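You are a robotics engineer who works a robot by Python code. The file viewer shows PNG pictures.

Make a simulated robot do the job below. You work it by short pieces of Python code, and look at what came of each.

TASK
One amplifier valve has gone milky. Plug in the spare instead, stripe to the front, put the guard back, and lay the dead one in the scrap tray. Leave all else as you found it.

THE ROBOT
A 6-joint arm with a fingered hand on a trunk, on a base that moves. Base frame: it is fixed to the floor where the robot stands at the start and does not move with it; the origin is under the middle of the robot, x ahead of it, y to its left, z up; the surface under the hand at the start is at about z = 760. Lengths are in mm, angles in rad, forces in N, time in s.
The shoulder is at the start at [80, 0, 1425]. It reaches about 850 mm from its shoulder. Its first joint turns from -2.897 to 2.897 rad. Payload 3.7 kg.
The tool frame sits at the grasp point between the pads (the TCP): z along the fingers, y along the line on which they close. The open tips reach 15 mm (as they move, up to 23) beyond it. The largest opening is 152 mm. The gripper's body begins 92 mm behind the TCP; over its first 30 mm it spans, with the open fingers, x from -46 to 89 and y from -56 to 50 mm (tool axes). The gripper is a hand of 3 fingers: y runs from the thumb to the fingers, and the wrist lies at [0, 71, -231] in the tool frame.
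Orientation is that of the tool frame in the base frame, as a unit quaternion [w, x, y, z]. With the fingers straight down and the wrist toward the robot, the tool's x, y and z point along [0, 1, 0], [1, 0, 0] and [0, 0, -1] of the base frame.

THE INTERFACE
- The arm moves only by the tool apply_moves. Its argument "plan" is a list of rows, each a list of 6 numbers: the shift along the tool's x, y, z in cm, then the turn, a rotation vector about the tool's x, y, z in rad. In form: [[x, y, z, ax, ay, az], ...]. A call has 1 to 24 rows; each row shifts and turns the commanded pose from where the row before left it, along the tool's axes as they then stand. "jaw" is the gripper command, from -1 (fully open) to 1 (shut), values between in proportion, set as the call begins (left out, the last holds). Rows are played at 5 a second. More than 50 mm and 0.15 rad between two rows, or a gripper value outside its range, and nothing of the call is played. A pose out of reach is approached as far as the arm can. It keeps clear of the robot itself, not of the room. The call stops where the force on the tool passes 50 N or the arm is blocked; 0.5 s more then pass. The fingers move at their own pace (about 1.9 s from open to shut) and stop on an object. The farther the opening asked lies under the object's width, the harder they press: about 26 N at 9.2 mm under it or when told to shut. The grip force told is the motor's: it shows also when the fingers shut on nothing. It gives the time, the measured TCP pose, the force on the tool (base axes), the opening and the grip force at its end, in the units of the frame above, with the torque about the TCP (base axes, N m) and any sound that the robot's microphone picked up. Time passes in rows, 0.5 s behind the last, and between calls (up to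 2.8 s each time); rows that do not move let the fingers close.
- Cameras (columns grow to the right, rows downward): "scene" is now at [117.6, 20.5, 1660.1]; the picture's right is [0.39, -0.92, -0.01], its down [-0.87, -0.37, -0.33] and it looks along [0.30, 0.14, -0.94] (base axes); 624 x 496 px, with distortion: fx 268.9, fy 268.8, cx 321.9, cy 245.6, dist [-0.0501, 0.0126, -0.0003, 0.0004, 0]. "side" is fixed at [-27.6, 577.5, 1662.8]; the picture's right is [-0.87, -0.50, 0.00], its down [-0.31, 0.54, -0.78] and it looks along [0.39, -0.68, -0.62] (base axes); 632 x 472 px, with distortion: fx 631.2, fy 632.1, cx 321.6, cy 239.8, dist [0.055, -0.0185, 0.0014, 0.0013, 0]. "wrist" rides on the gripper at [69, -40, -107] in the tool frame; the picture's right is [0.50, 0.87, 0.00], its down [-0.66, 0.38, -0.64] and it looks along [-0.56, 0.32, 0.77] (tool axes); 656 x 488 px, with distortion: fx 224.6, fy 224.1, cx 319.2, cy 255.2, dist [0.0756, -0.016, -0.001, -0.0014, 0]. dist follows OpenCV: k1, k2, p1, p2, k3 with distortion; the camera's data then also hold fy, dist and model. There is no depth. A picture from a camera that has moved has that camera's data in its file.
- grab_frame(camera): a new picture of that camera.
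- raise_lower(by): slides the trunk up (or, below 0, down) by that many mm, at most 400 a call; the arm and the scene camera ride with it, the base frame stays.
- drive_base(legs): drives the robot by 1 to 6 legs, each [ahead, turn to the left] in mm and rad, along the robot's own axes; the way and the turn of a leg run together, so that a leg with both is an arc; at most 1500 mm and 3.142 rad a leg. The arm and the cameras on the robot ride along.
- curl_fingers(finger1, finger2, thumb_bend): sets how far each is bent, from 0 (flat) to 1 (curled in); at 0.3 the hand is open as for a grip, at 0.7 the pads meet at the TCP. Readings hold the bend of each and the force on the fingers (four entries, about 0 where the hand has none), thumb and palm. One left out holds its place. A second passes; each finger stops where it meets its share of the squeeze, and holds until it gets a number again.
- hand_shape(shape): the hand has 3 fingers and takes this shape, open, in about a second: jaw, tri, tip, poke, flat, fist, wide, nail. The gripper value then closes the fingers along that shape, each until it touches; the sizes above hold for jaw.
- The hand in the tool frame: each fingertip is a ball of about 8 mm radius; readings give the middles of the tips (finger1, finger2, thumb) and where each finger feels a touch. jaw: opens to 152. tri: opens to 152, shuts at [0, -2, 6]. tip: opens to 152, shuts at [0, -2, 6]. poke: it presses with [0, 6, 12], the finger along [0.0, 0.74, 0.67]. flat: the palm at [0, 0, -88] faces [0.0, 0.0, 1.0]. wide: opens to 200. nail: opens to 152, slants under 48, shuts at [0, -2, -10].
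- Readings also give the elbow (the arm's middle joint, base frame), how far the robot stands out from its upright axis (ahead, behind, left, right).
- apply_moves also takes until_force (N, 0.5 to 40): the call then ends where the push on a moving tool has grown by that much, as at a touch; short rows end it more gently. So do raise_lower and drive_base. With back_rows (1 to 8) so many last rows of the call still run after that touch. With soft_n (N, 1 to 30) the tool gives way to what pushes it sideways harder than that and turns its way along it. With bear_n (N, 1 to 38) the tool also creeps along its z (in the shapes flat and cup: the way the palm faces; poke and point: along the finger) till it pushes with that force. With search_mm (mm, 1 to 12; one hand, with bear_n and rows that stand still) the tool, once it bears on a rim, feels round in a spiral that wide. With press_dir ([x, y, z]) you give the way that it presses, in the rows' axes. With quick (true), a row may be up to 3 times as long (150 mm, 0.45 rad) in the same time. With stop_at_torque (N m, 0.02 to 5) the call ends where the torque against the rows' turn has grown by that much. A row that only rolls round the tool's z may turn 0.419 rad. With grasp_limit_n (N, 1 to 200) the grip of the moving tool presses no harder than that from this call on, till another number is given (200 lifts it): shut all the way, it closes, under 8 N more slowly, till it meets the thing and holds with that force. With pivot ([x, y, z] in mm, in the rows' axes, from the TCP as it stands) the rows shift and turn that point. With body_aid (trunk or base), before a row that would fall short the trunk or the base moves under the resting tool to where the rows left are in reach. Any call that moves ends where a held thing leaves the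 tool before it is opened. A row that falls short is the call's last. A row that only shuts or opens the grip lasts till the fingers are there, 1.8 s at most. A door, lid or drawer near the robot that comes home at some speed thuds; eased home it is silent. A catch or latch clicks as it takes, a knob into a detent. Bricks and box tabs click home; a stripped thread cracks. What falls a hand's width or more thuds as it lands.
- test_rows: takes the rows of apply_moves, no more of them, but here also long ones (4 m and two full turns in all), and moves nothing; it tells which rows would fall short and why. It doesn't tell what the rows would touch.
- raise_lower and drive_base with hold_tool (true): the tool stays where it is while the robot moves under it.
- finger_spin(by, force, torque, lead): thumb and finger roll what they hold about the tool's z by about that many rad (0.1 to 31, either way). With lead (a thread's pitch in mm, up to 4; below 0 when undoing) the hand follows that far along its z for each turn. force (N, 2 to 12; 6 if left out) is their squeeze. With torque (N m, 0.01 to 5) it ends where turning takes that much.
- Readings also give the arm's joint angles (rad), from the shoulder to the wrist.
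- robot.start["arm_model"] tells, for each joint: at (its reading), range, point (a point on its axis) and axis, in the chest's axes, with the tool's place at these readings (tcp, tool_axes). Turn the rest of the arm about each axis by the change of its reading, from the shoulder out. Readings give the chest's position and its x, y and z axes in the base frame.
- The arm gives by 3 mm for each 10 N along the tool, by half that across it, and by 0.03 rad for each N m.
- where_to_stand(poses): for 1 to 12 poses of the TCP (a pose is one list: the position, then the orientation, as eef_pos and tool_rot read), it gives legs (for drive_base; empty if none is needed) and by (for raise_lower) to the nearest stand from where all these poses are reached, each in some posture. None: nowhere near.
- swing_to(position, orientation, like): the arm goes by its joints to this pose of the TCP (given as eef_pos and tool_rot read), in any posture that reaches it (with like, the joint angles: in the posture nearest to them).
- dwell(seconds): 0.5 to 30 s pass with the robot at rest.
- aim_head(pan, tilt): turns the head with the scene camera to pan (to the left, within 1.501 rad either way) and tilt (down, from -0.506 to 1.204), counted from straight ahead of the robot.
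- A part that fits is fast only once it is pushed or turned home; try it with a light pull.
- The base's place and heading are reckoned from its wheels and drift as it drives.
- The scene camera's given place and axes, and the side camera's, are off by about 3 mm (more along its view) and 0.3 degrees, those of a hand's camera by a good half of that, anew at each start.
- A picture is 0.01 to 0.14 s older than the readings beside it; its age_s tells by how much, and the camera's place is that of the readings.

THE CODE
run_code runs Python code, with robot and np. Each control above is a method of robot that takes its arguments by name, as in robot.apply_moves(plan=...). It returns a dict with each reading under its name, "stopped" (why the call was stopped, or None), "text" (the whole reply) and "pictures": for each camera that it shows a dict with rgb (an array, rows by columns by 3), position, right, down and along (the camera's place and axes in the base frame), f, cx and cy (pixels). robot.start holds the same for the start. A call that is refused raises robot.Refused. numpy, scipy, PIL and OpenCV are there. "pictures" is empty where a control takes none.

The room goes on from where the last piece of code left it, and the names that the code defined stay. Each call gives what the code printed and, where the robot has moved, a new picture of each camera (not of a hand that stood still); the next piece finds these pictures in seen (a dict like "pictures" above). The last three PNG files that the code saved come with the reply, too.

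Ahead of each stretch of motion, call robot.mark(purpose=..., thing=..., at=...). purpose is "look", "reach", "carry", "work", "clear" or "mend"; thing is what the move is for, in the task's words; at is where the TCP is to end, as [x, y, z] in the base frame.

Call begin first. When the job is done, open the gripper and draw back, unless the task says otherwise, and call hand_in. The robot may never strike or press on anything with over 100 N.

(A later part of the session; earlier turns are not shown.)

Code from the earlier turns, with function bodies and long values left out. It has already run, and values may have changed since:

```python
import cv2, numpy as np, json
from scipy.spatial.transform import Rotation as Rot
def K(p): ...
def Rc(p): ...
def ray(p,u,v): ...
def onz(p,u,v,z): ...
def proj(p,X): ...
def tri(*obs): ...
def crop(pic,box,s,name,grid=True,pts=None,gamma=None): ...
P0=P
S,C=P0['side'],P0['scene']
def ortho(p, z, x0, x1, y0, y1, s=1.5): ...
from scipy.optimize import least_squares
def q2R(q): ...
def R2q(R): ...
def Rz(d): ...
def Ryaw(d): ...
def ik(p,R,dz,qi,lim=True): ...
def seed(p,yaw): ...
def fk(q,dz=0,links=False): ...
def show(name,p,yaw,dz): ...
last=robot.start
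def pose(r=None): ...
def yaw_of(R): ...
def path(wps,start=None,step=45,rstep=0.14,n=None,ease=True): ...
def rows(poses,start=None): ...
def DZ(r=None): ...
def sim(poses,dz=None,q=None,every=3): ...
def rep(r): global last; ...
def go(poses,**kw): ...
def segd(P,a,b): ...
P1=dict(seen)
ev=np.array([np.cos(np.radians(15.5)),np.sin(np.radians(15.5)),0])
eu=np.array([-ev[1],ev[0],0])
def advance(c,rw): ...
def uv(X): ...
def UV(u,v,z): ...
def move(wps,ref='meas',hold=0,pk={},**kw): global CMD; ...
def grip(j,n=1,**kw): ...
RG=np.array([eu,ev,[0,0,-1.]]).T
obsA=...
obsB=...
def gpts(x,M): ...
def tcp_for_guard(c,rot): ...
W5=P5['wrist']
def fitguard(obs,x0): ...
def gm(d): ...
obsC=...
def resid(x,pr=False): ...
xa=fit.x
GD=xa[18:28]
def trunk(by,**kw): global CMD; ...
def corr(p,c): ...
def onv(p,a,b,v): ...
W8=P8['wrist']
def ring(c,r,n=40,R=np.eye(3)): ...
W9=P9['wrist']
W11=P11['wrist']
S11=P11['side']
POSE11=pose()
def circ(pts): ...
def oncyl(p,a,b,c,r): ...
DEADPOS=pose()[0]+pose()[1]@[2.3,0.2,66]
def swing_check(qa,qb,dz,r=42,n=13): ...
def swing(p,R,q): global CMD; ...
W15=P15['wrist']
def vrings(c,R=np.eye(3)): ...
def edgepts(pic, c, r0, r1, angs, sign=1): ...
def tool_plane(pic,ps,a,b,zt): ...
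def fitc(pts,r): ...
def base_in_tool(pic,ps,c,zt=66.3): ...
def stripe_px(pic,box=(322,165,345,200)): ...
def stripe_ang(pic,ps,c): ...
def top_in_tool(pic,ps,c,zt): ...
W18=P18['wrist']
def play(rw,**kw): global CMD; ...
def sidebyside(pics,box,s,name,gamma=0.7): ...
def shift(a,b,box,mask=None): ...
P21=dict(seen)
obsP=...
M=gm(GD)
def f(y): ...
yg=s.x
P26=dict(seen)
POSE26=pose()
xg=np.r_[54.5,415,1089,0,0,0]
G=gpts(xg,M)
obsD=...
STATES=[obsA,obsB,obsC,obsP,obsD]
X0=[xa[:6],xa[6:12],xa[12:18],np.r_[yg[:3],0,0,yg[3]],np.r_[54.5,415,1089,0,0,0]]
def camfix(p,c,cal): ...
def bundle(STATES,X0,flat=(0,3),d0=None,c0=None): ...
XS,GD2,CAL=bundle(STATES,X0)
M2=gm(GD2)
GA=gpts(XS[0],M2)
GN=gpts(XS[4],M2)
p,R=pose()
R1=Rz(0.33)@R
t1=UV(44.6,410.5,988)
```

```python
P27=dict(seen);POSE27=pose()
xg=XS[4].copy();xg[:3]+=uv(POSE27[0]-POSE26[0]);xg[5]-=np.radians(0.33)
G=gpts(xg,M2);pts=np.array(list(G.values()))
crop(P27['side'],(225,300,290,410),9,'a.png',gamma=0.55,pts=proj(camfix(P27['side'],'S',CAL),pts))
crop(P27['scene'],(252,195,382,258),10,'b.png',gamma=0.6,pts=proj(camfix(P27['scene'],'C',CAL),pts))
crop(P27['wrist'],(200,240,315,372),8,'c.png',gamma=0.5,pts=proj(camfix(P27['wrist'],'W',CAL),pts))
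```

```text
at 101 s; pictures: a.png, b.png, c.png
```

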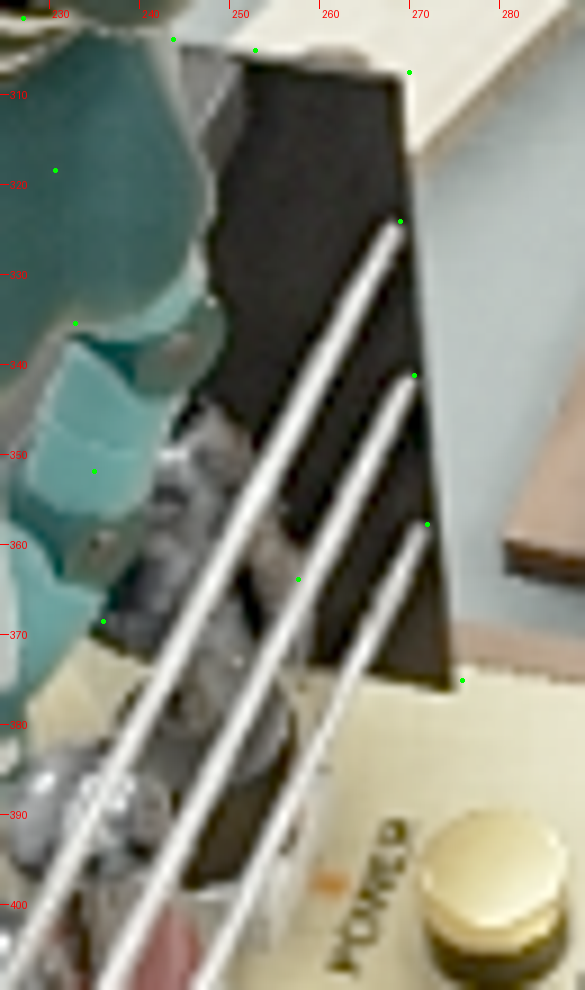

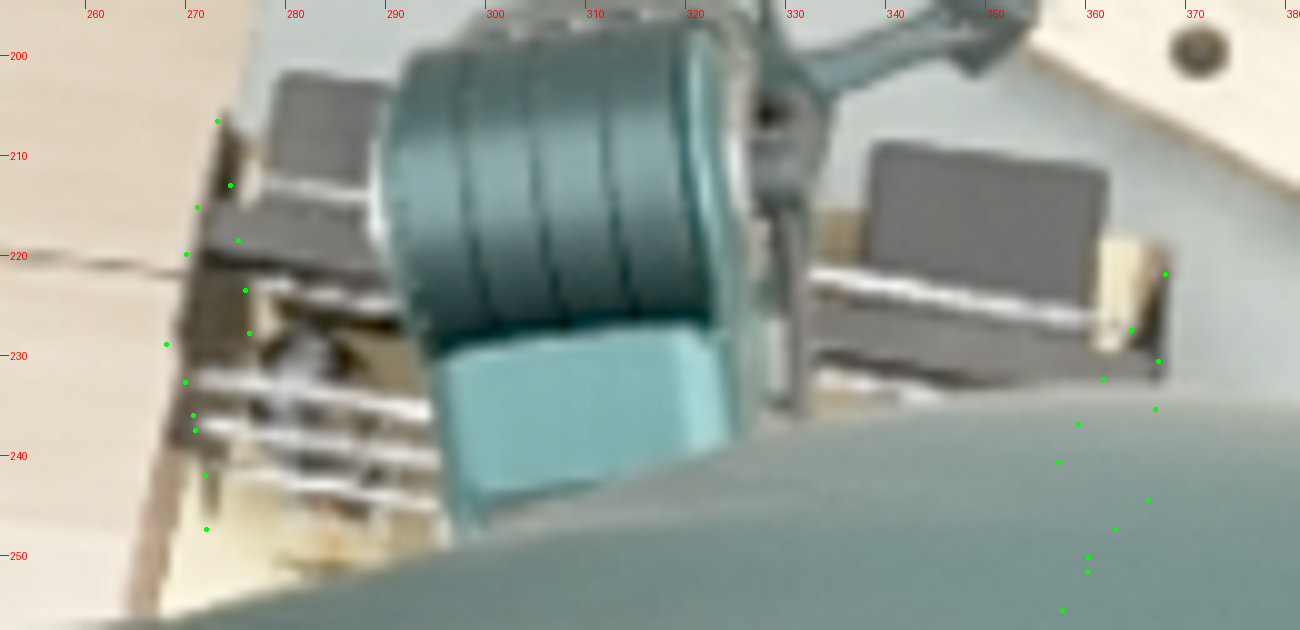

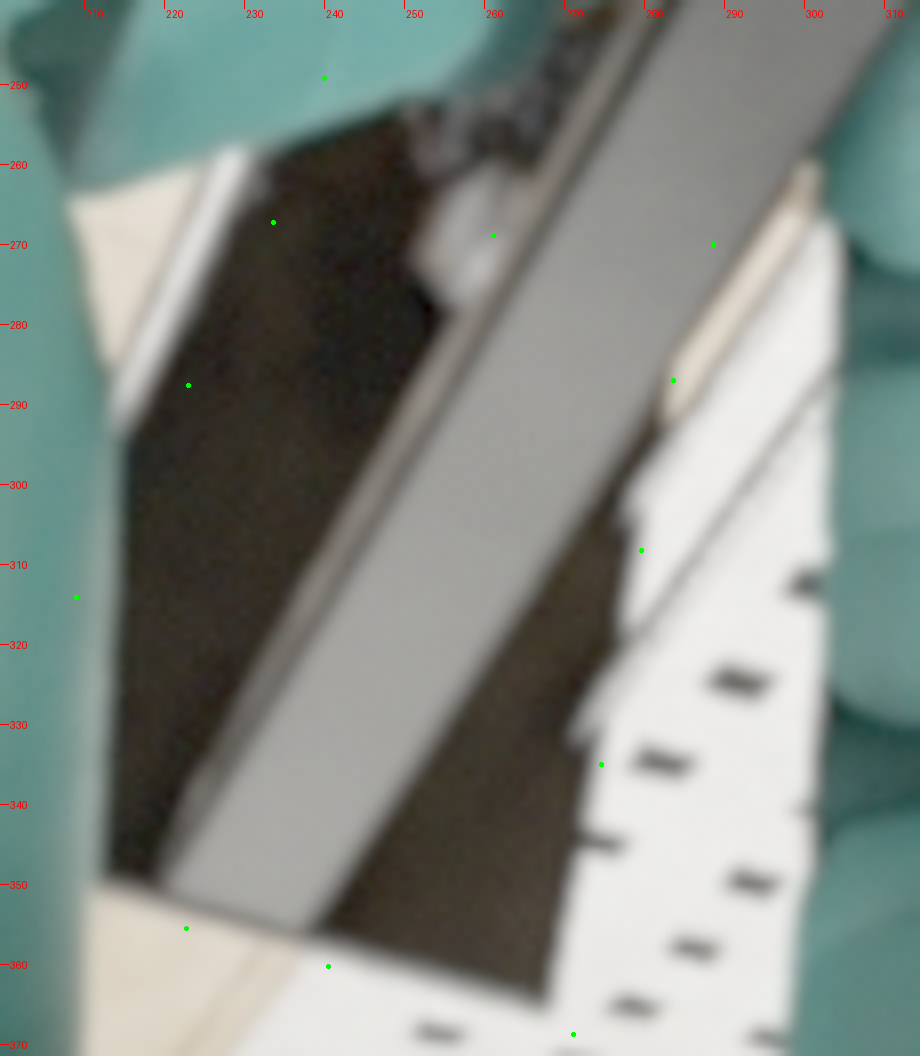

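```python
obsE=[('S',P27['side'],{'Rft':(269.3,308),'Rfb':(275,376.3),'Rbb':(234.3,370),'Rf1':(268.5,324.5),'Rf2':(270,341.5),'Rf3':(271.5,358)}),
('C',P27['scene'],{'Lbt':(274,205.3),'Lft':(269,227.5),'Lfb':(272.7,246.3),'Rbt':(368,221),'Lf1':(271,232),'Lf2':(271.7,236.7),'Lf3':(272.3,241.3)}),
('W',P27['wrist'],{'Lft':(268.2,365.5),'Lbbar':(220,352),'Lfbar':(239,356.5),'Lf1':(272,332),'Lf2':(277.5,304.7)})]
sidebyside([S,P27['side']],(255,300,285,392),13,'a.png',gamma=0.55)
crop(P27['side'],(130,425,215,472),13,'b.png',gamma=0.55)
XS,GD2,CAL=bundle(STATES+[obsE],XS[:5]+[xg],d0=GD2,c0=CAL)
for xx in XS: print(xx[:3],np.degrees(xx[3:]))
M2=gm(GD2);GA=gpts(XS[0],M2);GN=gpts(XS[5],M2)
for k in ('Rhole','Lhole'): print(k,uv(GA[k]),uv(GN[k]),uv(GN[k]-GA[k]))
print('R pin',uv(tri((camfix(W11,'W',CAL),300.3,114.8),(camfix(W9,'W',CAL),271,155.7),(camfix(W8,'W',CAL),281.3,130),(camfix(S11,'S',CAL),256.4,367.5))[0]),uv(onz(camfix(S11,'S',CAL),257,374.5,810.5)))
print('L pin',uv(onz(camfix(W5,'W',CAL),494.5,133,810.5)),uv(onz(camfix(P26['scene'],'C',CAL),273.5,241,818)))
print('tcp',uv(pose()[0]))
```

```text
out 0 W Rbb [-1.83 -0.05]
  out 1 S Lbt [1.09 1.66]
  out 3 W Lf1 [1.2  1.22]
[ 54.14 414.03 952.97] [-0.01  0.   -0.  ]
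[ 53.45 413.12 999.26] [-3.3   1.31 -0.18]
[  84.88  695.07 1108.89] [-3.95 -1.85 47.43]
[ 76.09 702.77 899.38] [-0.01  0.   47.96]
[  48.77  418.08 1090.47] [2.68 5.37 0.22]
[ 40.3  420.96 985.41] [2.65 5.67 0.19]
Rhole [-94.62 414.05 817.28] [-94.33 413.89 835.85] [ 0.29 -0.17 18.58]
Lhole [202.92 414.03 817.29] [201.76 415.55 865.22] [-1.16  1.51 47.93]
R pin [-95.65 414.91 826.55] [-93.83 414.99 810.5 ]
L pin [199.28 411.62 810.5 ] [202.34 412.25 818.  ]
tcp [ 45.47 408.2  987.2 ]
at 101 s; pictures: a.png, b.png
```

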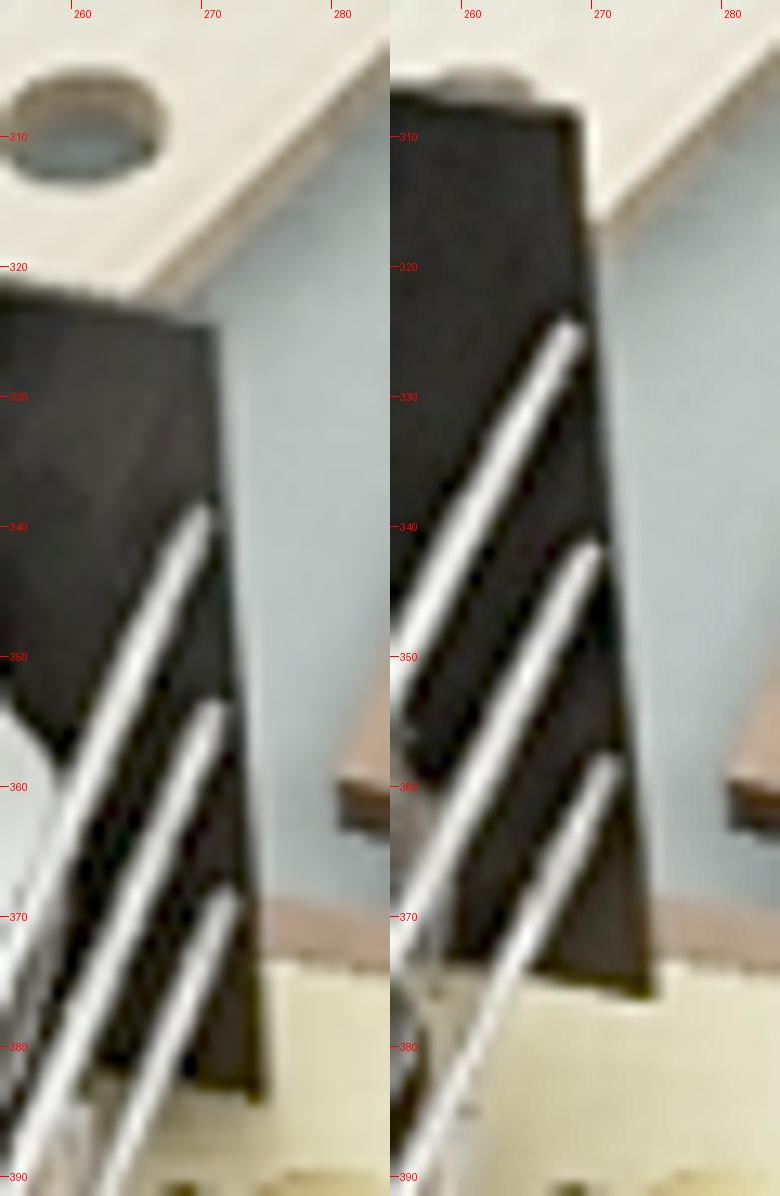

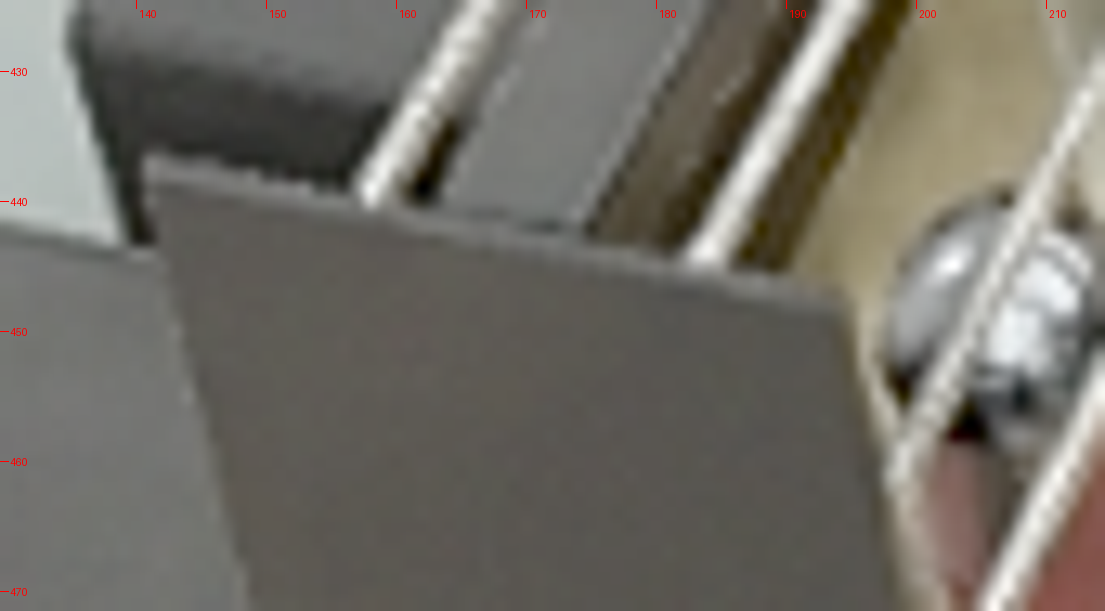

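```python
p,R=pose()
robot.mark(purpose='work',thing='guard',at=UV(59.3,401.2,954).round(1).tolist())
move([(p+UV(-0.4,-0.5,-17),Rz(0.35)@R)],pk=dict(n=6,ease=False),until_force=5,hold=1)
print(uv(pose()[0]),last['fingertips'],last.get('touch'),last['finger forces'])
s=robot.grab_frame(camera='side')['pictures']['side'];w=robot.grab_frame(camera='wrist')['pictures']['wrist'];c=robot.grab_frame(camera='scene')['pictures']['scene']
P28=dict(side=s,wrist=w,scene=c);POSE28=pose()
sidebyside([S,s],(255,305,285,392),13,'a.png',gamma=0.55)
sidebyside([P27['wrist'],w],(205,270,300,372),7,'b.png',gamma=0.5)
crop(c,(255,200,315,258),16,'c.png',gamma=0.6)
```

```text
t 102.3 stop None pos [383.4 152.6 970.5] yaw 195.9 z [0.002, -0.007, -1.0] F [-0.1, 0.3, -4.4] T [0.04, 0.09, -0.02] w 16.9 grip 14.9 q [-0.578, -0.091, 0.0, 2.187, -0.208, -1.405, -2.887] dz 21.0
   rows 7 cmd [380.1 153.2 969.1] 196.2 snd []
[ 44.59 410.24 970.5 ] [[5.6, 3.0, 3.9], [-5.9, 2.9, 4.9], [0.0, -23.4, 6.0]] [None, [-3.4, 0.1, 5.0], [-0.1, -18.6, 6.0]] [0.1, 16.1, 0.1, 0.0, 15.2, 0.0]
at 102 s; pictures: scene, wrist, side, a.png, b.png, c.png
```

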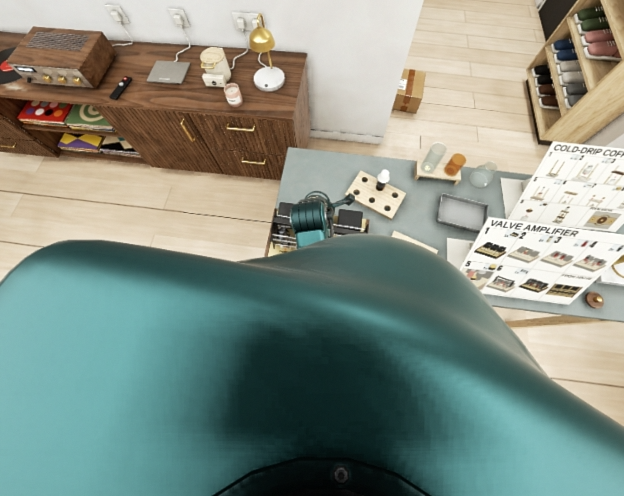

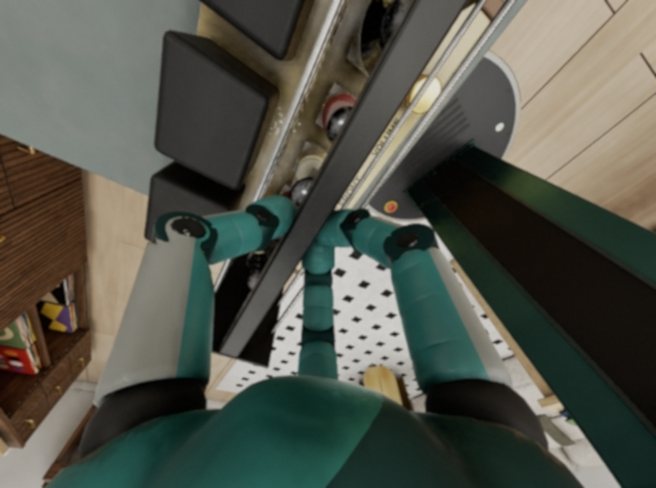

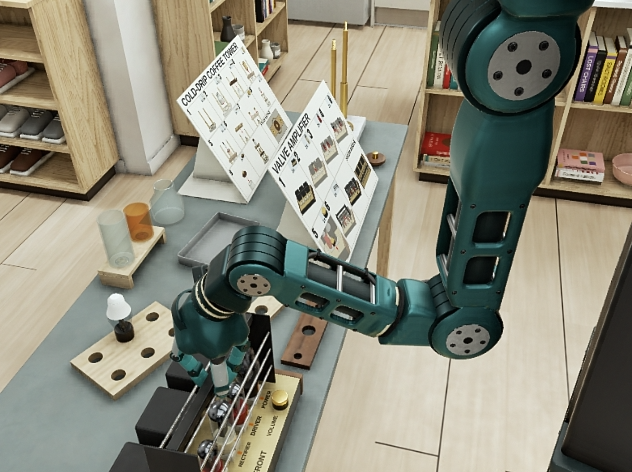

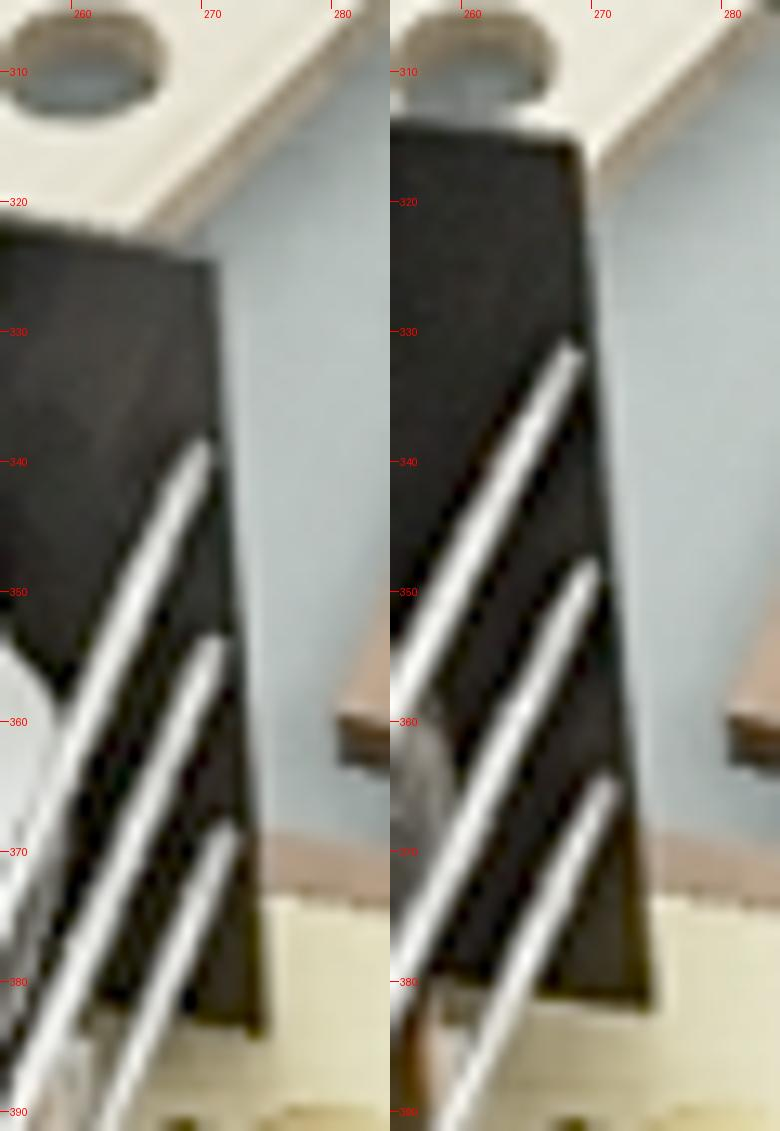

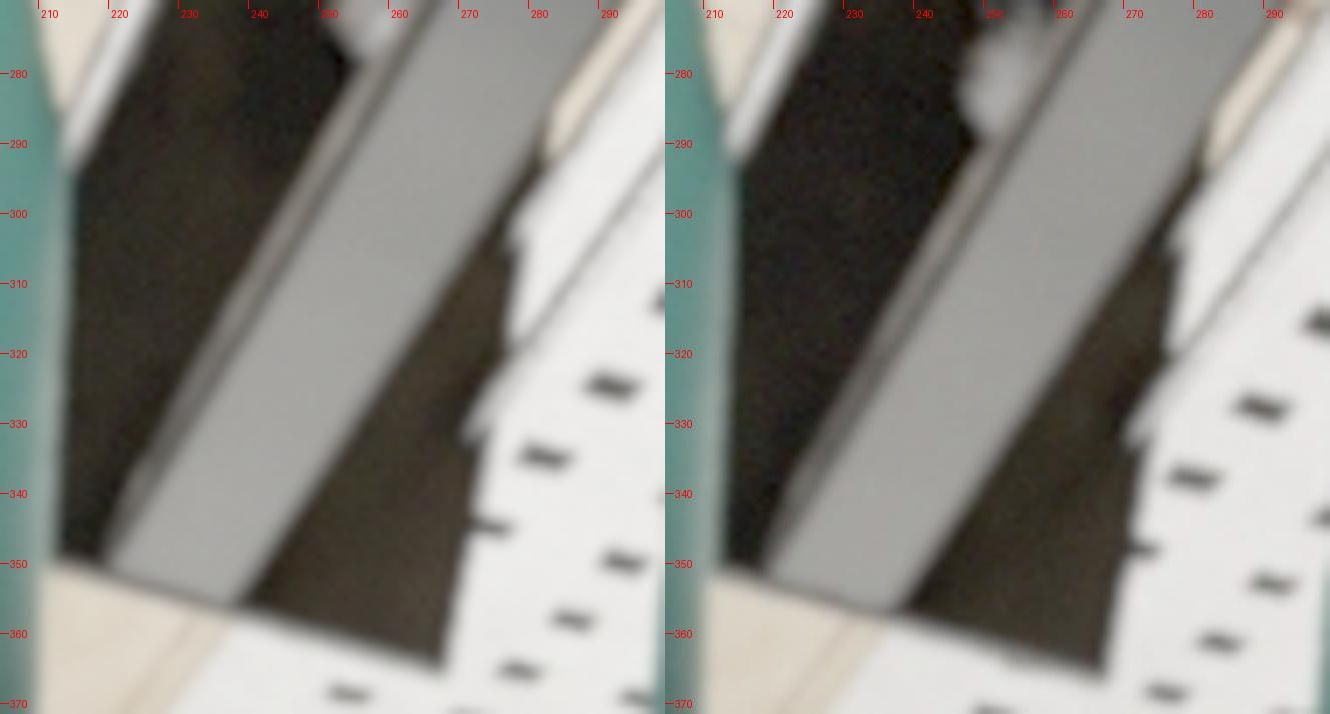

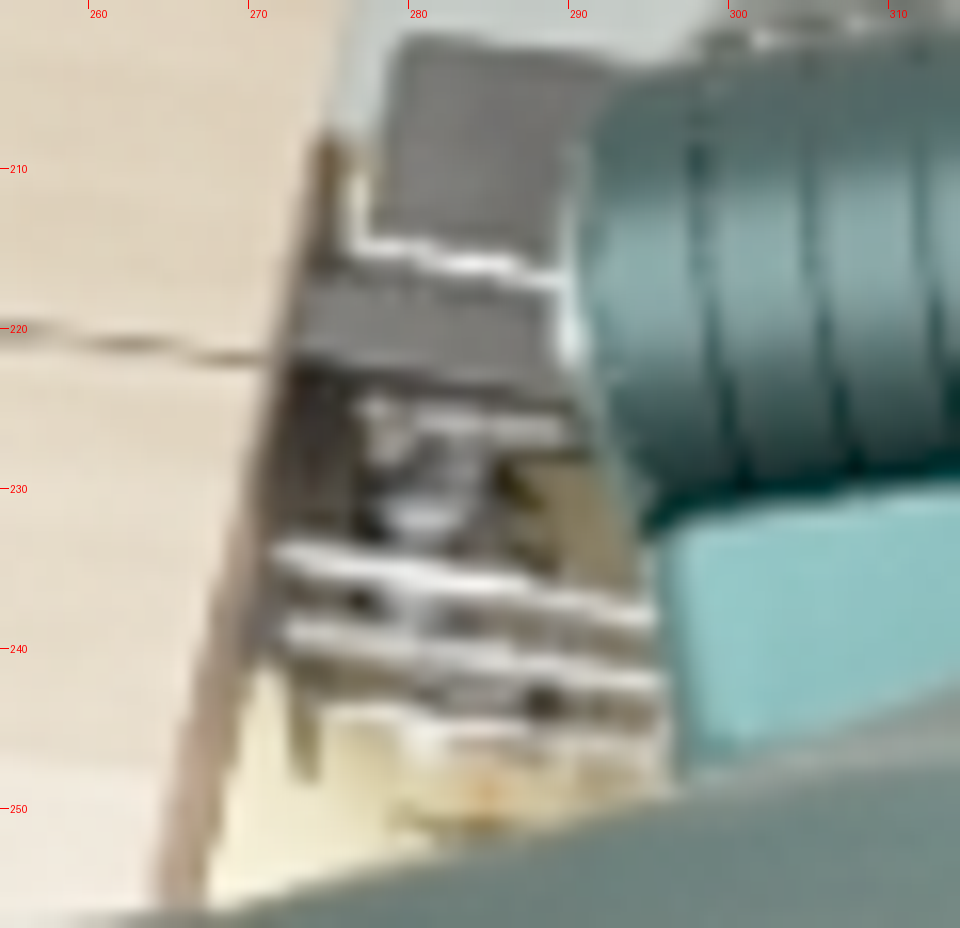

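```python
obsF=[('S',P28['side'],{'Rft':(269.3,315.3),'Rfb':(275,382.4),'Rf1':(268.5,331.3),'Rf2':(269.8,348),'Rf3':(271.3,364.7)}),
('C',P28['scene'],{'Lfb':(273.8,248.5),'Lf1':(271.8,233.7),'Lf2':(272.6,238.7),'Lf3':(273.5,243.6)}),
('W',P28['wrist'],{'Lft':(267.8,367.3),'Lbbar':(219,353),'Lfbar':(238.2,357.7),'Lf1':(271.3,333),'Lf2':(277,305.5)})]
xg=XS[5].copy();xg[:3]+=uv(POSE28[0]-POSE27[0])
XS2,GD2,CAL=bundle(STATES+[obsE,obsF],XS[:6]+[xg],d0=GD2,c0=CAL);M2=gm(GD2)
xr,xn=XS2[0],XS2[6];print(xn[:3],np.degrees(xn[3:]))
GA=gpts(xr,M2);GN=gpts(xn,M2)
for k in ('Rhole','Lhole'): print(k,uv(GN[k]-GA[k]))
Rn=RG@Rot.from_rotvec(xn[3:]).as_matrix();Rr=RG@Rot.from_rotvec(xr[3:]).as_matrix()
p,R=pose();rv=Rot.from_matrix(Rr@Rn.T).as_rotvec()
def arc(f,fr):
    # f: share of the pitch, fr: share of roll and yaw
    w=(rv@ev)*ev*f+(rv-(rv@ev)*ev)*fr;D=Rot.from_rotvec(w).as_matrix()
    h=GN['Rhole']+(GA['Rhole']+UV(0,0.3,0)-GN['Rhole'])*min(1,fr)
    return h+D@(p-GN['Rhole']),D@R
ps=[arc(f,fr) for f,fr in [(0.05,0.35),(0.12,0.7),(0.22,1),(0.36,1),(0.5,1),(0.64,1),(0.78,1),(0.9,1),(1,1)]]
ps+=[(ps[-1][0]+[0,0,-h],ps[-1][1]) for h in (1.5,3,4.5)]
print([uv(q[0]).round(1).tolist() for q in ps])
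rw=rows(ps);t=robot.test_rows(plan=rw)['text'];print(t.split('\n')[0])
if 'would fall short' not in t:
    play(rw,until_force=7)
    print(uv(pose()[0]),last['fingertips'],last.get('touch'),last['finger forces'],[l for l in last['text'].split('\n') if 'heard' in l])
```

```text
out 0 W Rbb [-1.86 -0.07]
  out 1 S Lbt [1.13 1.62]
  out 3 W Lf1 [1.16 1.22]
[ 40.3  421.07 970.72] [ 2.73  5.84 -0.07]
Rhole [0.86 0.32 3.25]
Lhole [-0.68  0.69 33.5 ]
[[45.1, 407.8, 968.6], [45.8, 405.4, 966.3], [47.1, 403.3, 963.7], [49.1, 403.4, 961.7], [51.2, 403.4, 959.6], [53.2, 403.5, 957.5], [55.2, 403.5, 955.4], [56.9, 403.6, 953.6], [58.2, 403.6, 952.0], [58.2, 403.6, 950.5], [58.2, 403.6, 949.0], [58.2, 403.6, 947.5]]
every row is in reach
t 105.2 stop stopped in row 12: the force on the tool changed by as much as was asked; the commanded pose now lies on the row's line, as far along as the tool got pos [372.9 163.5 954.7] yaw 196.3 z [0.075, -0.083, -0.994] F [-0.4, 1.0, -4.4] T [0.01, 0.06, -0.01] w 17.1 grip 14.9 q [-0.733, -0.126, 0.0, 2.136, -0.396, -1.337, -2.773] dz 21.0
[ 57.9  403.03 954.7 ] [[5.8, 3.4, 2.8], [-5.9, 2.9, 4.9], [0.0, -23.4, 6.0]] [None, [-3.0, 0.1, 4.6], [0.4, -18.0, 5.9]] [0.1, 17.0, 0.1, 0.0, 15.5, 0.0] []
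at 105 s; pictures: scene, wrist, side
```

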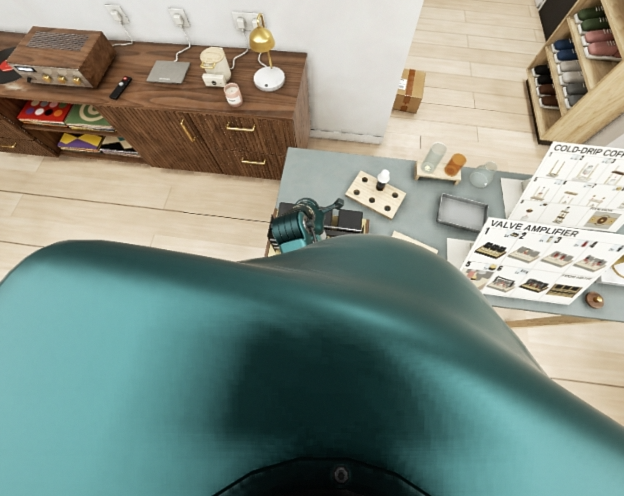

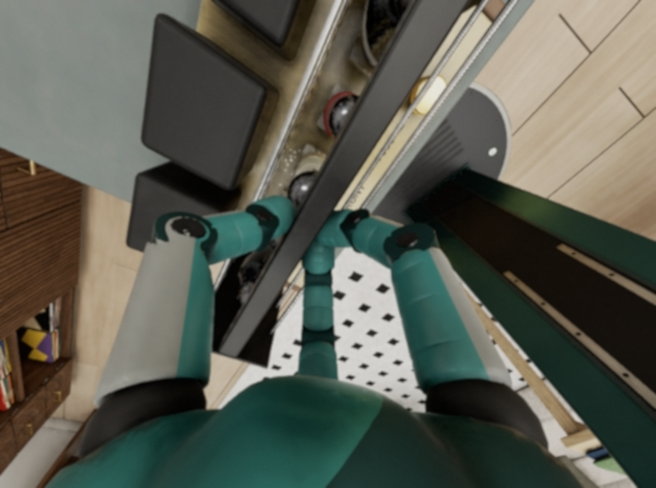

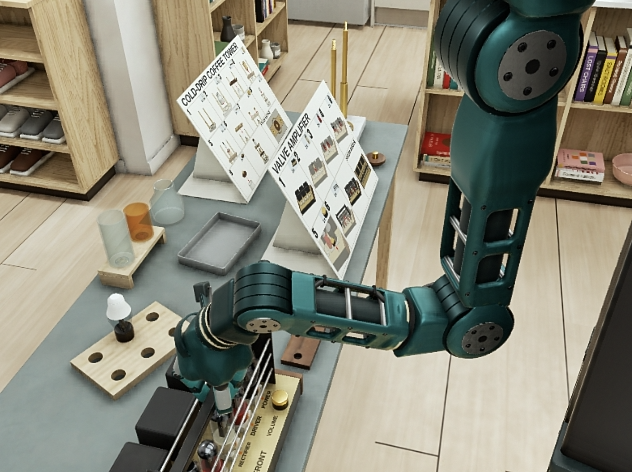

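```python
P29=dict(seen)
sidebyside([S,P29['side']],(200,350,285,472),8,'a.png',gamma=0.6)
print('rods left part',shift(S,P29['side'],(212,440,240,470)),'foot',shift(S,P29['side'],(266,372,280,388)))
```

```text
rods left part (0.9391, np.float64(-0.7), np.float64(-0.8)) foot (0.9925, np.float64(-0.5), np.float64(-0.5))
at 105 s; pictures: a.png
```

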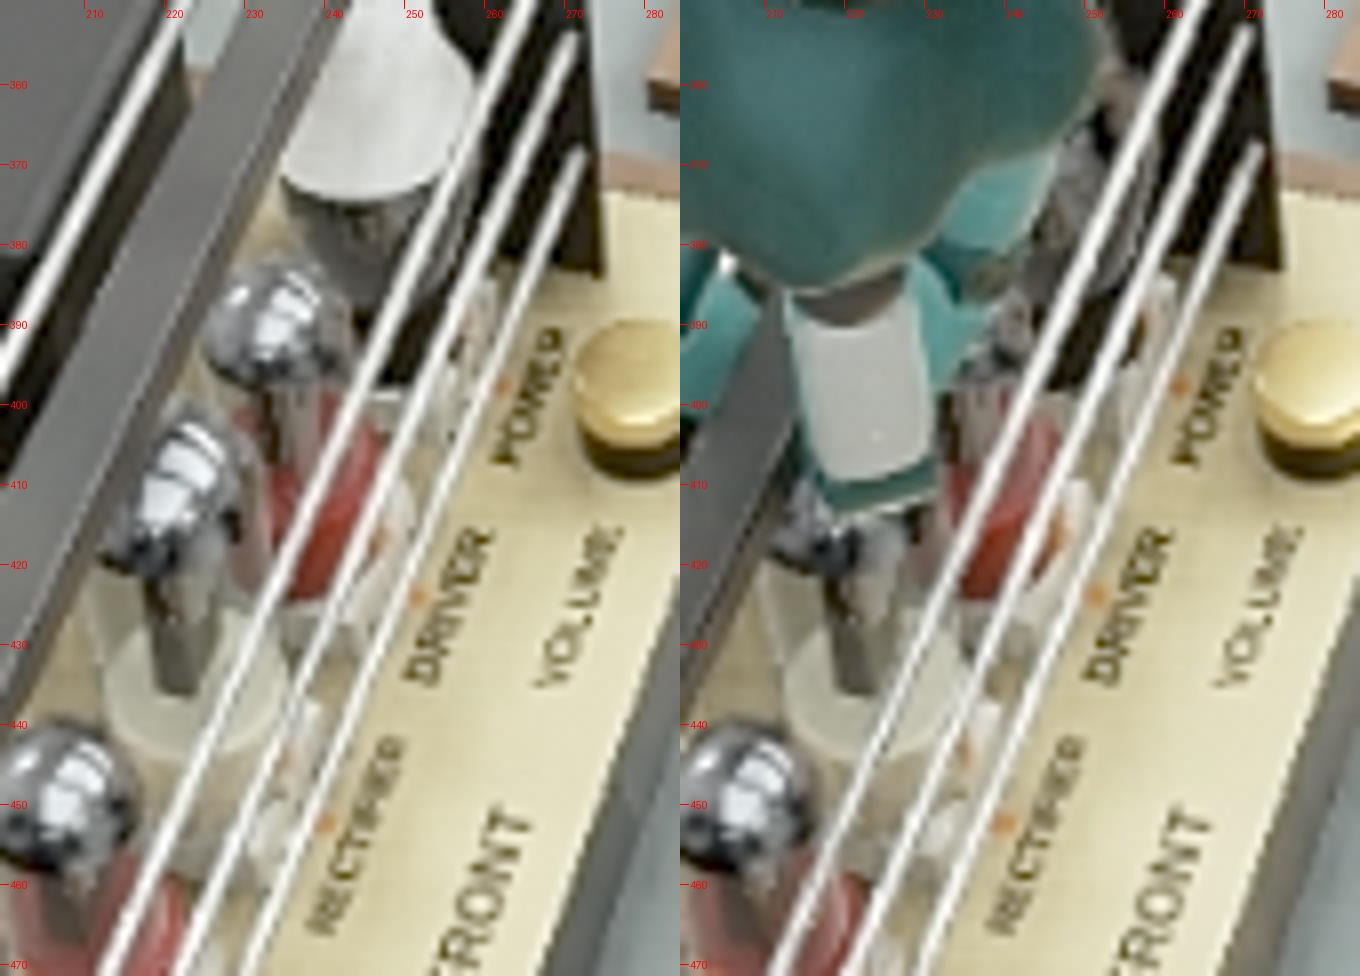

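```python
crop(W18,(440,10,656,170),6,'a.png')
crop(S,(170,200,270,282),11,'b.png')
crop(P21['scene'],(430,182,500,240),12,'c.png')
# finger knuckles in the tool frame (thumb plane x=0, disc face at x=+11)
def toolray_x(pic,ps,a,b,x0):
    p,R=ps;o,d=ray(pic,a,b);o=R.T@(o-p);d=R.T@d;return o+d*(x0-o[0])/d[0]
print('r=26',toolray_x(W11,POSE11,257,211,11),toolray_x(W11,POSE11,178,227,12))
print('r=40',toolray_x(W15,(np.array([641.8,-19.4,919.9]),Rc(W15).T@(Rc(W11)@POSE11[1])),231,201,11),toolray_x(W15,(np.array([641.8,-19.4,919.9]),Rc(W15).T@(Rc(W11)@POSE11[1])),146,220,12))
```

```text
r=26 [ 11.   -37.2  -19.33] [ 12.   -56.27 -48.69]
r=40 [ 11.   -51.88 -16.29] [ 12.   -68.   -47.34]
at 105 s; pictures: a.png, b.png, c.png
```

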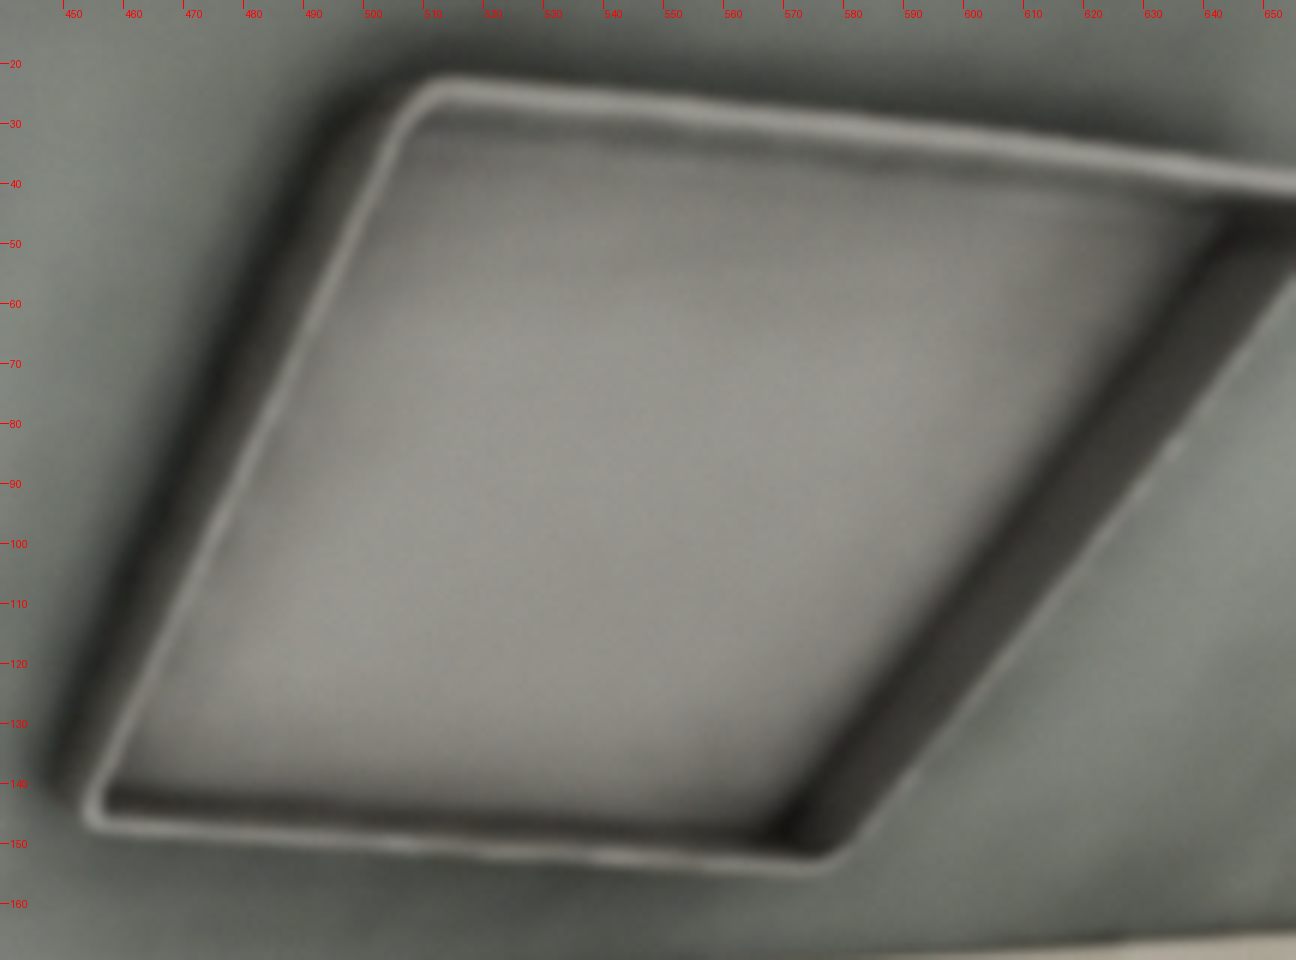

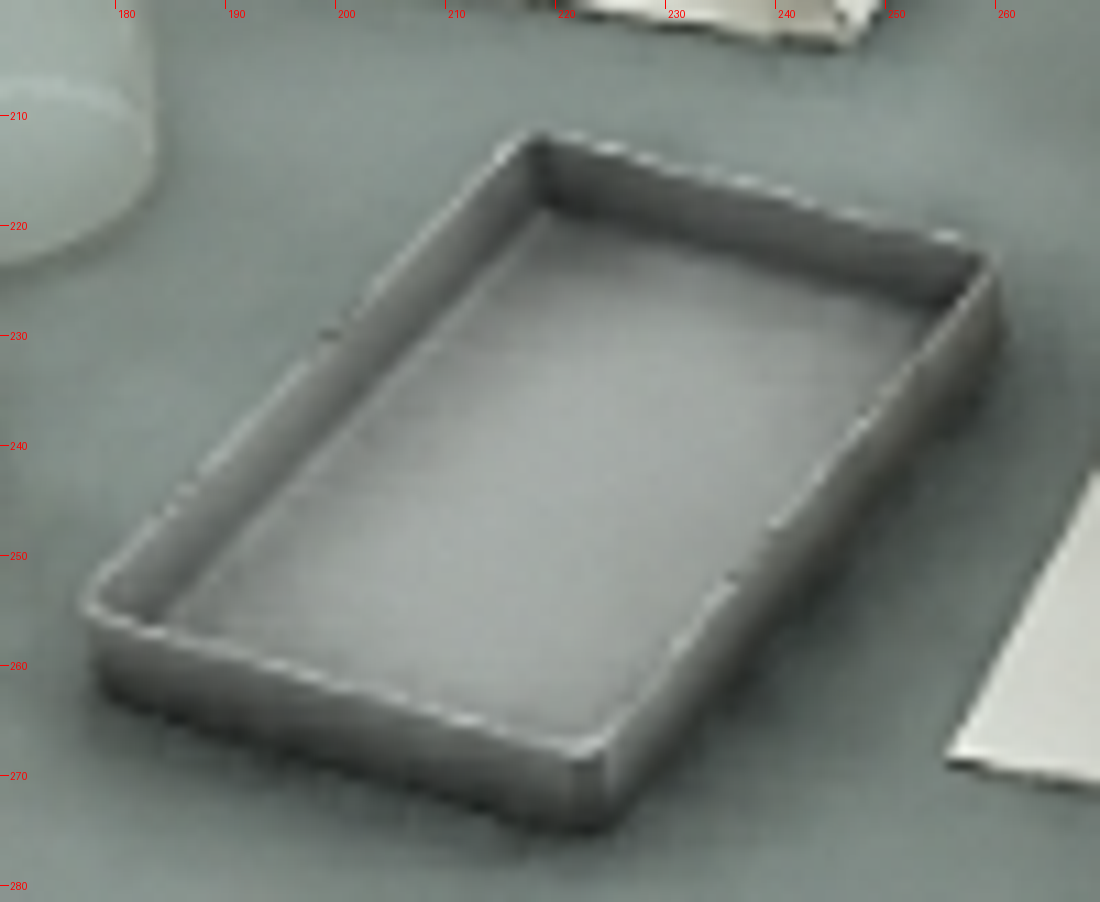

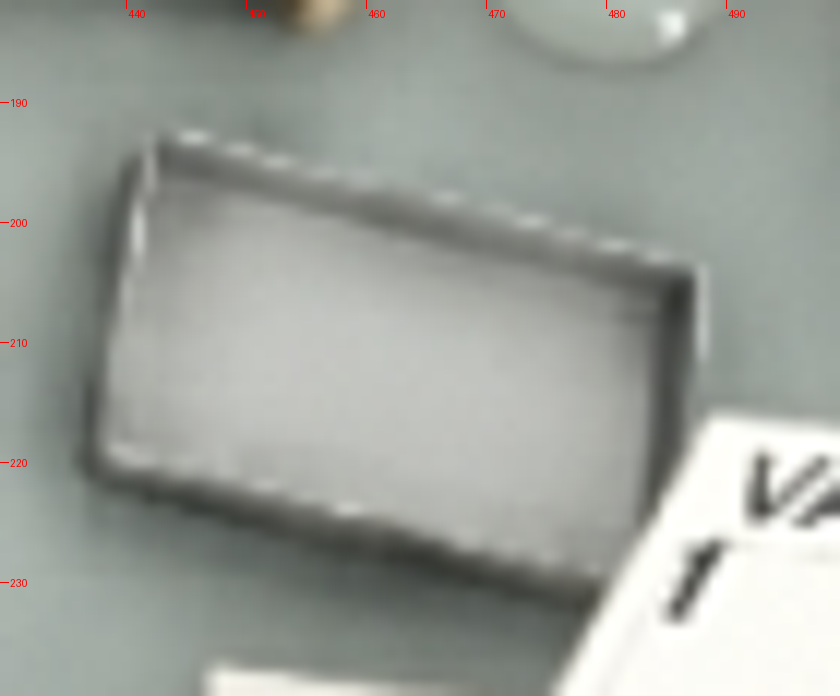

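```python
Sf=camfix(S,'S',CAL);Cf=camfix(P21['scene'],'C',CAL);Wf=camfix(W18,'W',CAL)
TC=[tri((Wf,508.5,24),(Sf,176.5,254.5),(Cf,442.5,192)),tri((Wf,453.5,146.5),(Sf,223.5,268),(Cf,437.5,219.5)),tri((Wf,578,154.5),(Sf,260.5,222.5)),tri((Sf,217.5,211),(Cf,488,203.5))]
for t in TC: print(t[0],np.array(t[1]))
TCn=np.array([t[0] for t in TC]);TRc=TCn.mean(0);tl=(TCn[2]+TCn[3]-TCn[0]-TCn[1])/2;tw=(TCn[0]+TCn[3]-TCn[1]-TCn[2])/2
print('centre',TRc,'len',np.linalg.norm(tl[:2]),'az',np.degrees(np.arctan2(tl[1],tl[0])),'width',np.linalg.norm(tw[:2]))
print('sheet1',tri((Sf,268,168),(camfix(P0['wrist'],'W',CAL),391,134),(Cf,488,216))[0],onz(Sf,256,268.5,757),onz(Sf,341,283,757))
print('sheet2',onz(Sf,177,193,757),onz(Sf,247,204,757),tri((Sf,177,98),(camfix(P1['scene'],'C',CAL),558,136)))
print('dead',DEADPOS,'stand',onz(Sf,132,288,757),onz(Sf,165,241,757),'flask',onz(Sf,167,213,770))
```

```text
[ 785.93 -189.35  780.39] [0.63 0.71 0.63]
[ 668.35 -203.83  779.06] [2.47 0.43 2.81]
[ 691.07 -378.79  781.22] [1.61 1.61]
[ 805.29 -362.2   782.9 ] [0.73 0.73]
centre [ 737.66 -283.54  780.89] len 175.16912529622869 az -83.1019151080991 width 116.93816033639496
sheet1 [ 582.95 -268.16 1022.13] [ 623.07 -257.59  757.  ] [ 438.08 -308.37  757.  ]
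sheet2 [ 967.04 -401.83  757.  ] [ 782.84 -450.17  757.  ] (array([ 916.26, -403.11, 1031.11]), [0.016440895472967558, 0.01644089547294264])
dead [716.55  39.26 770.31] stand [815.4  -76.58 757.  ] [ 861.7  -234.06  757.  ] flask [ 917.48 -308.81  770.  ]
at 105 s; pictures: none, as the robot has not moved
```

```python
ta=np.array([np.cos(np.radians(-83.1)),np.sin(np.radians(-83.1)),0]);tb=np.array([-ta[1],ta[0],0])
def boxd(P,c,ax,h):
    q=np.abs((P-c)@ax)-h;return np.linalg.norm(np.maximum(q,0),axis=1)+np.minimum(q.max(1),0)
TA=np.array([ta,tb,[0,0,1]]).T;UA=np.array([eu,ev,[0,0,1]]).T
tc0=np.array([TRc[0],TRc[1],769.])
from scipy.spatial import ConvexHull
def hullpts(V,n=14):
    V=np.array(V,float);H=ConvexHull(V);out=[]
    for s in H.simplices:
        a,b,c=V[s]
        for i in range(n+1):
            for j in range(n+1-i): out.append(a+(b-a)*i/n+(c-a)*j/n)
    return np.array(out)
from scipy.spatial import cKDTree
s1=np.array([[583,-268,1022],[623,-257,757],[438,-308,757]]);s2=np.array([[916,-403,1031],[967,-402,757],[783,-450,757]])
KD=cKDTree(np.r_[hullpts(np.r_[s1,s1-400*eu],30),hullpts(np.r_[s2,s2-400*eu],30)])
def cyld(P,c,r,z1):
    dr=np.linalg.norm(P[:,:2]-c,axis=1)-r;dz=P[:,2]-z1;return np.hypot(np.maximum(dr,0),np.maximum(dz,0))+np.minimum(np.maximum(dr,dz),0)
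def world_d(P):
    D={'table':P[:,2]-760,'sheet':KD.query(P)[0],
    'rim':np.min([boxd(P,tc0+s*87.5*ta,TA,[1.5,60,12]) for s in (1,-1)]+[boxd(P,tc0+s*58.5*tb,TA,[89,1.5,12]) for s in (1,-1)],0),
    'glass':np.min([cyld(P,[857,-102],26,910),cyld(P,[880,-190],26,866),cyld(P,[917,-309],42,860),boxd(P,np.array([870,-147,775.]),UA,[85,36,20])],0),
    'amp':np.minimum(boxd(P,UV(54,414,880),UA,[140,37,74]),boxd(P,UV(55,440,815),UA,[170,108,60])),
    'rack':boxd(P,np.array([687,45,763.]),Rz(-8),[66,102,8])}
    return D
def hand_spheres(r):
    k1=np.array([r+11.5,-19+(r-26)*0.2]);k2=np.array([56+(r-26)*0.85,-48]);k3=np.array([35,-92.]);t=np.array([r+1,4.])
    L=[(t,10.5),((t+k1)/2,12),(k1,12.5),((k1+k2)/2,12),(k2,14),((k2+k3)/2,13),(k3,14)];S_=[]
    for a in (30,150,270):
        for q,rad in L: S_.append([q[0]*np.cos(np.radians(a)),q[0]*np.sin(np.radians(a)),q[1],rad])
    S_+=[[0,0,-125,52],[69,-40,-112,22],[40,-25,-150,25],[0,25,-175,48],[0,71,-231,58]]
    return np.array(S_)
def clearance(p,R,q,dz,r):
    Hs=hand_spheres(r);P=p+Hs[:,:3]@R.T;rad=Hs[:,3]
    if q is not None:
        L=fk(q,dz,True)[2];A=np.array([L[1]+(L[2]-L[1])*t for t in np.linspace(0.3,1,5)]+[L[2]+(L[4]-L[2])*t for t in np.linspace(0.15,1,7)])
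        P=np.r_[P,A];rad=np.r_[rad,[58]*5,[52]*7]
    return {k:round(float((v-rad).min())) for k,v in world_d(P).items()}
def frame(e_ang,tilt,az):
    # tool z tilted by `tilt` from straight down toward azimuth az, tool direction e_ang lying in that plane (up-and-forward side)
    d=np.array([np.cos(np.radians(az)),np.sin(np.radians(az)),0]);t=np.radians(tilt)
    z=np.sin(t)*d+np.cos(t)*np.array([0,0,-1.]);e=np.cos(t)*d+np.sin(t)*np.array([0,0,1.]);f=np.cross(z,e)
    return np.array([e,f,z]).T@Rot.from_euler('z',-e_ang,degrees=True).as_matrix()
def bestik(p,R,dz):
    best=None;az=np.arctan2(p[1],p[0]-100)
    for j7 in (-2.2,0,2.2):
        q,e=ik(p,R,dz,[-az,0.7,0,1.2,-0.2*j7,-1.2,j7])
        if e<0.5:
            m=min(q[3]-0.8,q[5]+2.0,0.9-q[5],2.95-abs(q[6]),2.8-abs(q[4]),abs(q[5])-0.3)
            if best is None or m>best[1]: best=(q,m)
    return best
def lay_pose(e_ang,beta,az,back=0):
    R=frame(e_ang,84.5-beta,az);d=np.array([np.cos(np.radians(az)),np.sin(np.radians(az)),0])
    c=np.r_[TRc[:2],760+22.3]-d*(13+back);return c-5.5*R[:,2],R
for e_ang in (270,30,150):
  for beta in (35,45):
    for az in (-83,-60,97,120):
        p,R=lay_pose(e_ang,beta,az)
        for dz in (-200,-300):
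            b=bestik(p,R,dz)
            if b and b[1]>0: print('lay',e_ang,beta,az,dz,b[0],clearance(p,R,b[0],dz,34))
```

```text
lay 270 35 -60 -300 [ 0.15  0.76  0.    0.92 -1.5  -0.91 -1.68] {'table': -1, 'sheet': 16, 'rim': -9, 'glass': 80, 'amp': -30, 'rack': 56}
lay 270 45 -60 -300 [ 0.18  0.81  0.    0.94 -1.21 -0.93 -1.92] {'table': 2, 'sheet': 22, 'rim': -7, 'glass': 80, 'amp': -10, 'rack': 97}
lay 30 35 -60 -200 [ 0.32  0.77  0.    0.82  0.23 -0.86  1.42] {'table': -1, 'sheet': 24, 'rim': -9, 'glass': 76, 'amp': 59, 'rack': 108}
lay 30 35 -60 -300 [ 0.32  0.79  0.    1.15  0.19 -1.21  1.51] {'table': -1, 'sheet': 24, 'rim': -9, 'glass': 76, 'amp': 13, 'rack': 108}
lay 30 45 -60 -300 [ 0.36  0.91  0.    1.    0.3  -1.3   1.53] {'table': 2, 'sheet': 17, 'rim': -7, 'glass': 69, 'amp': 49, 'rack': 120}
at 105 s; pictures: none, as the robot has not moved
```

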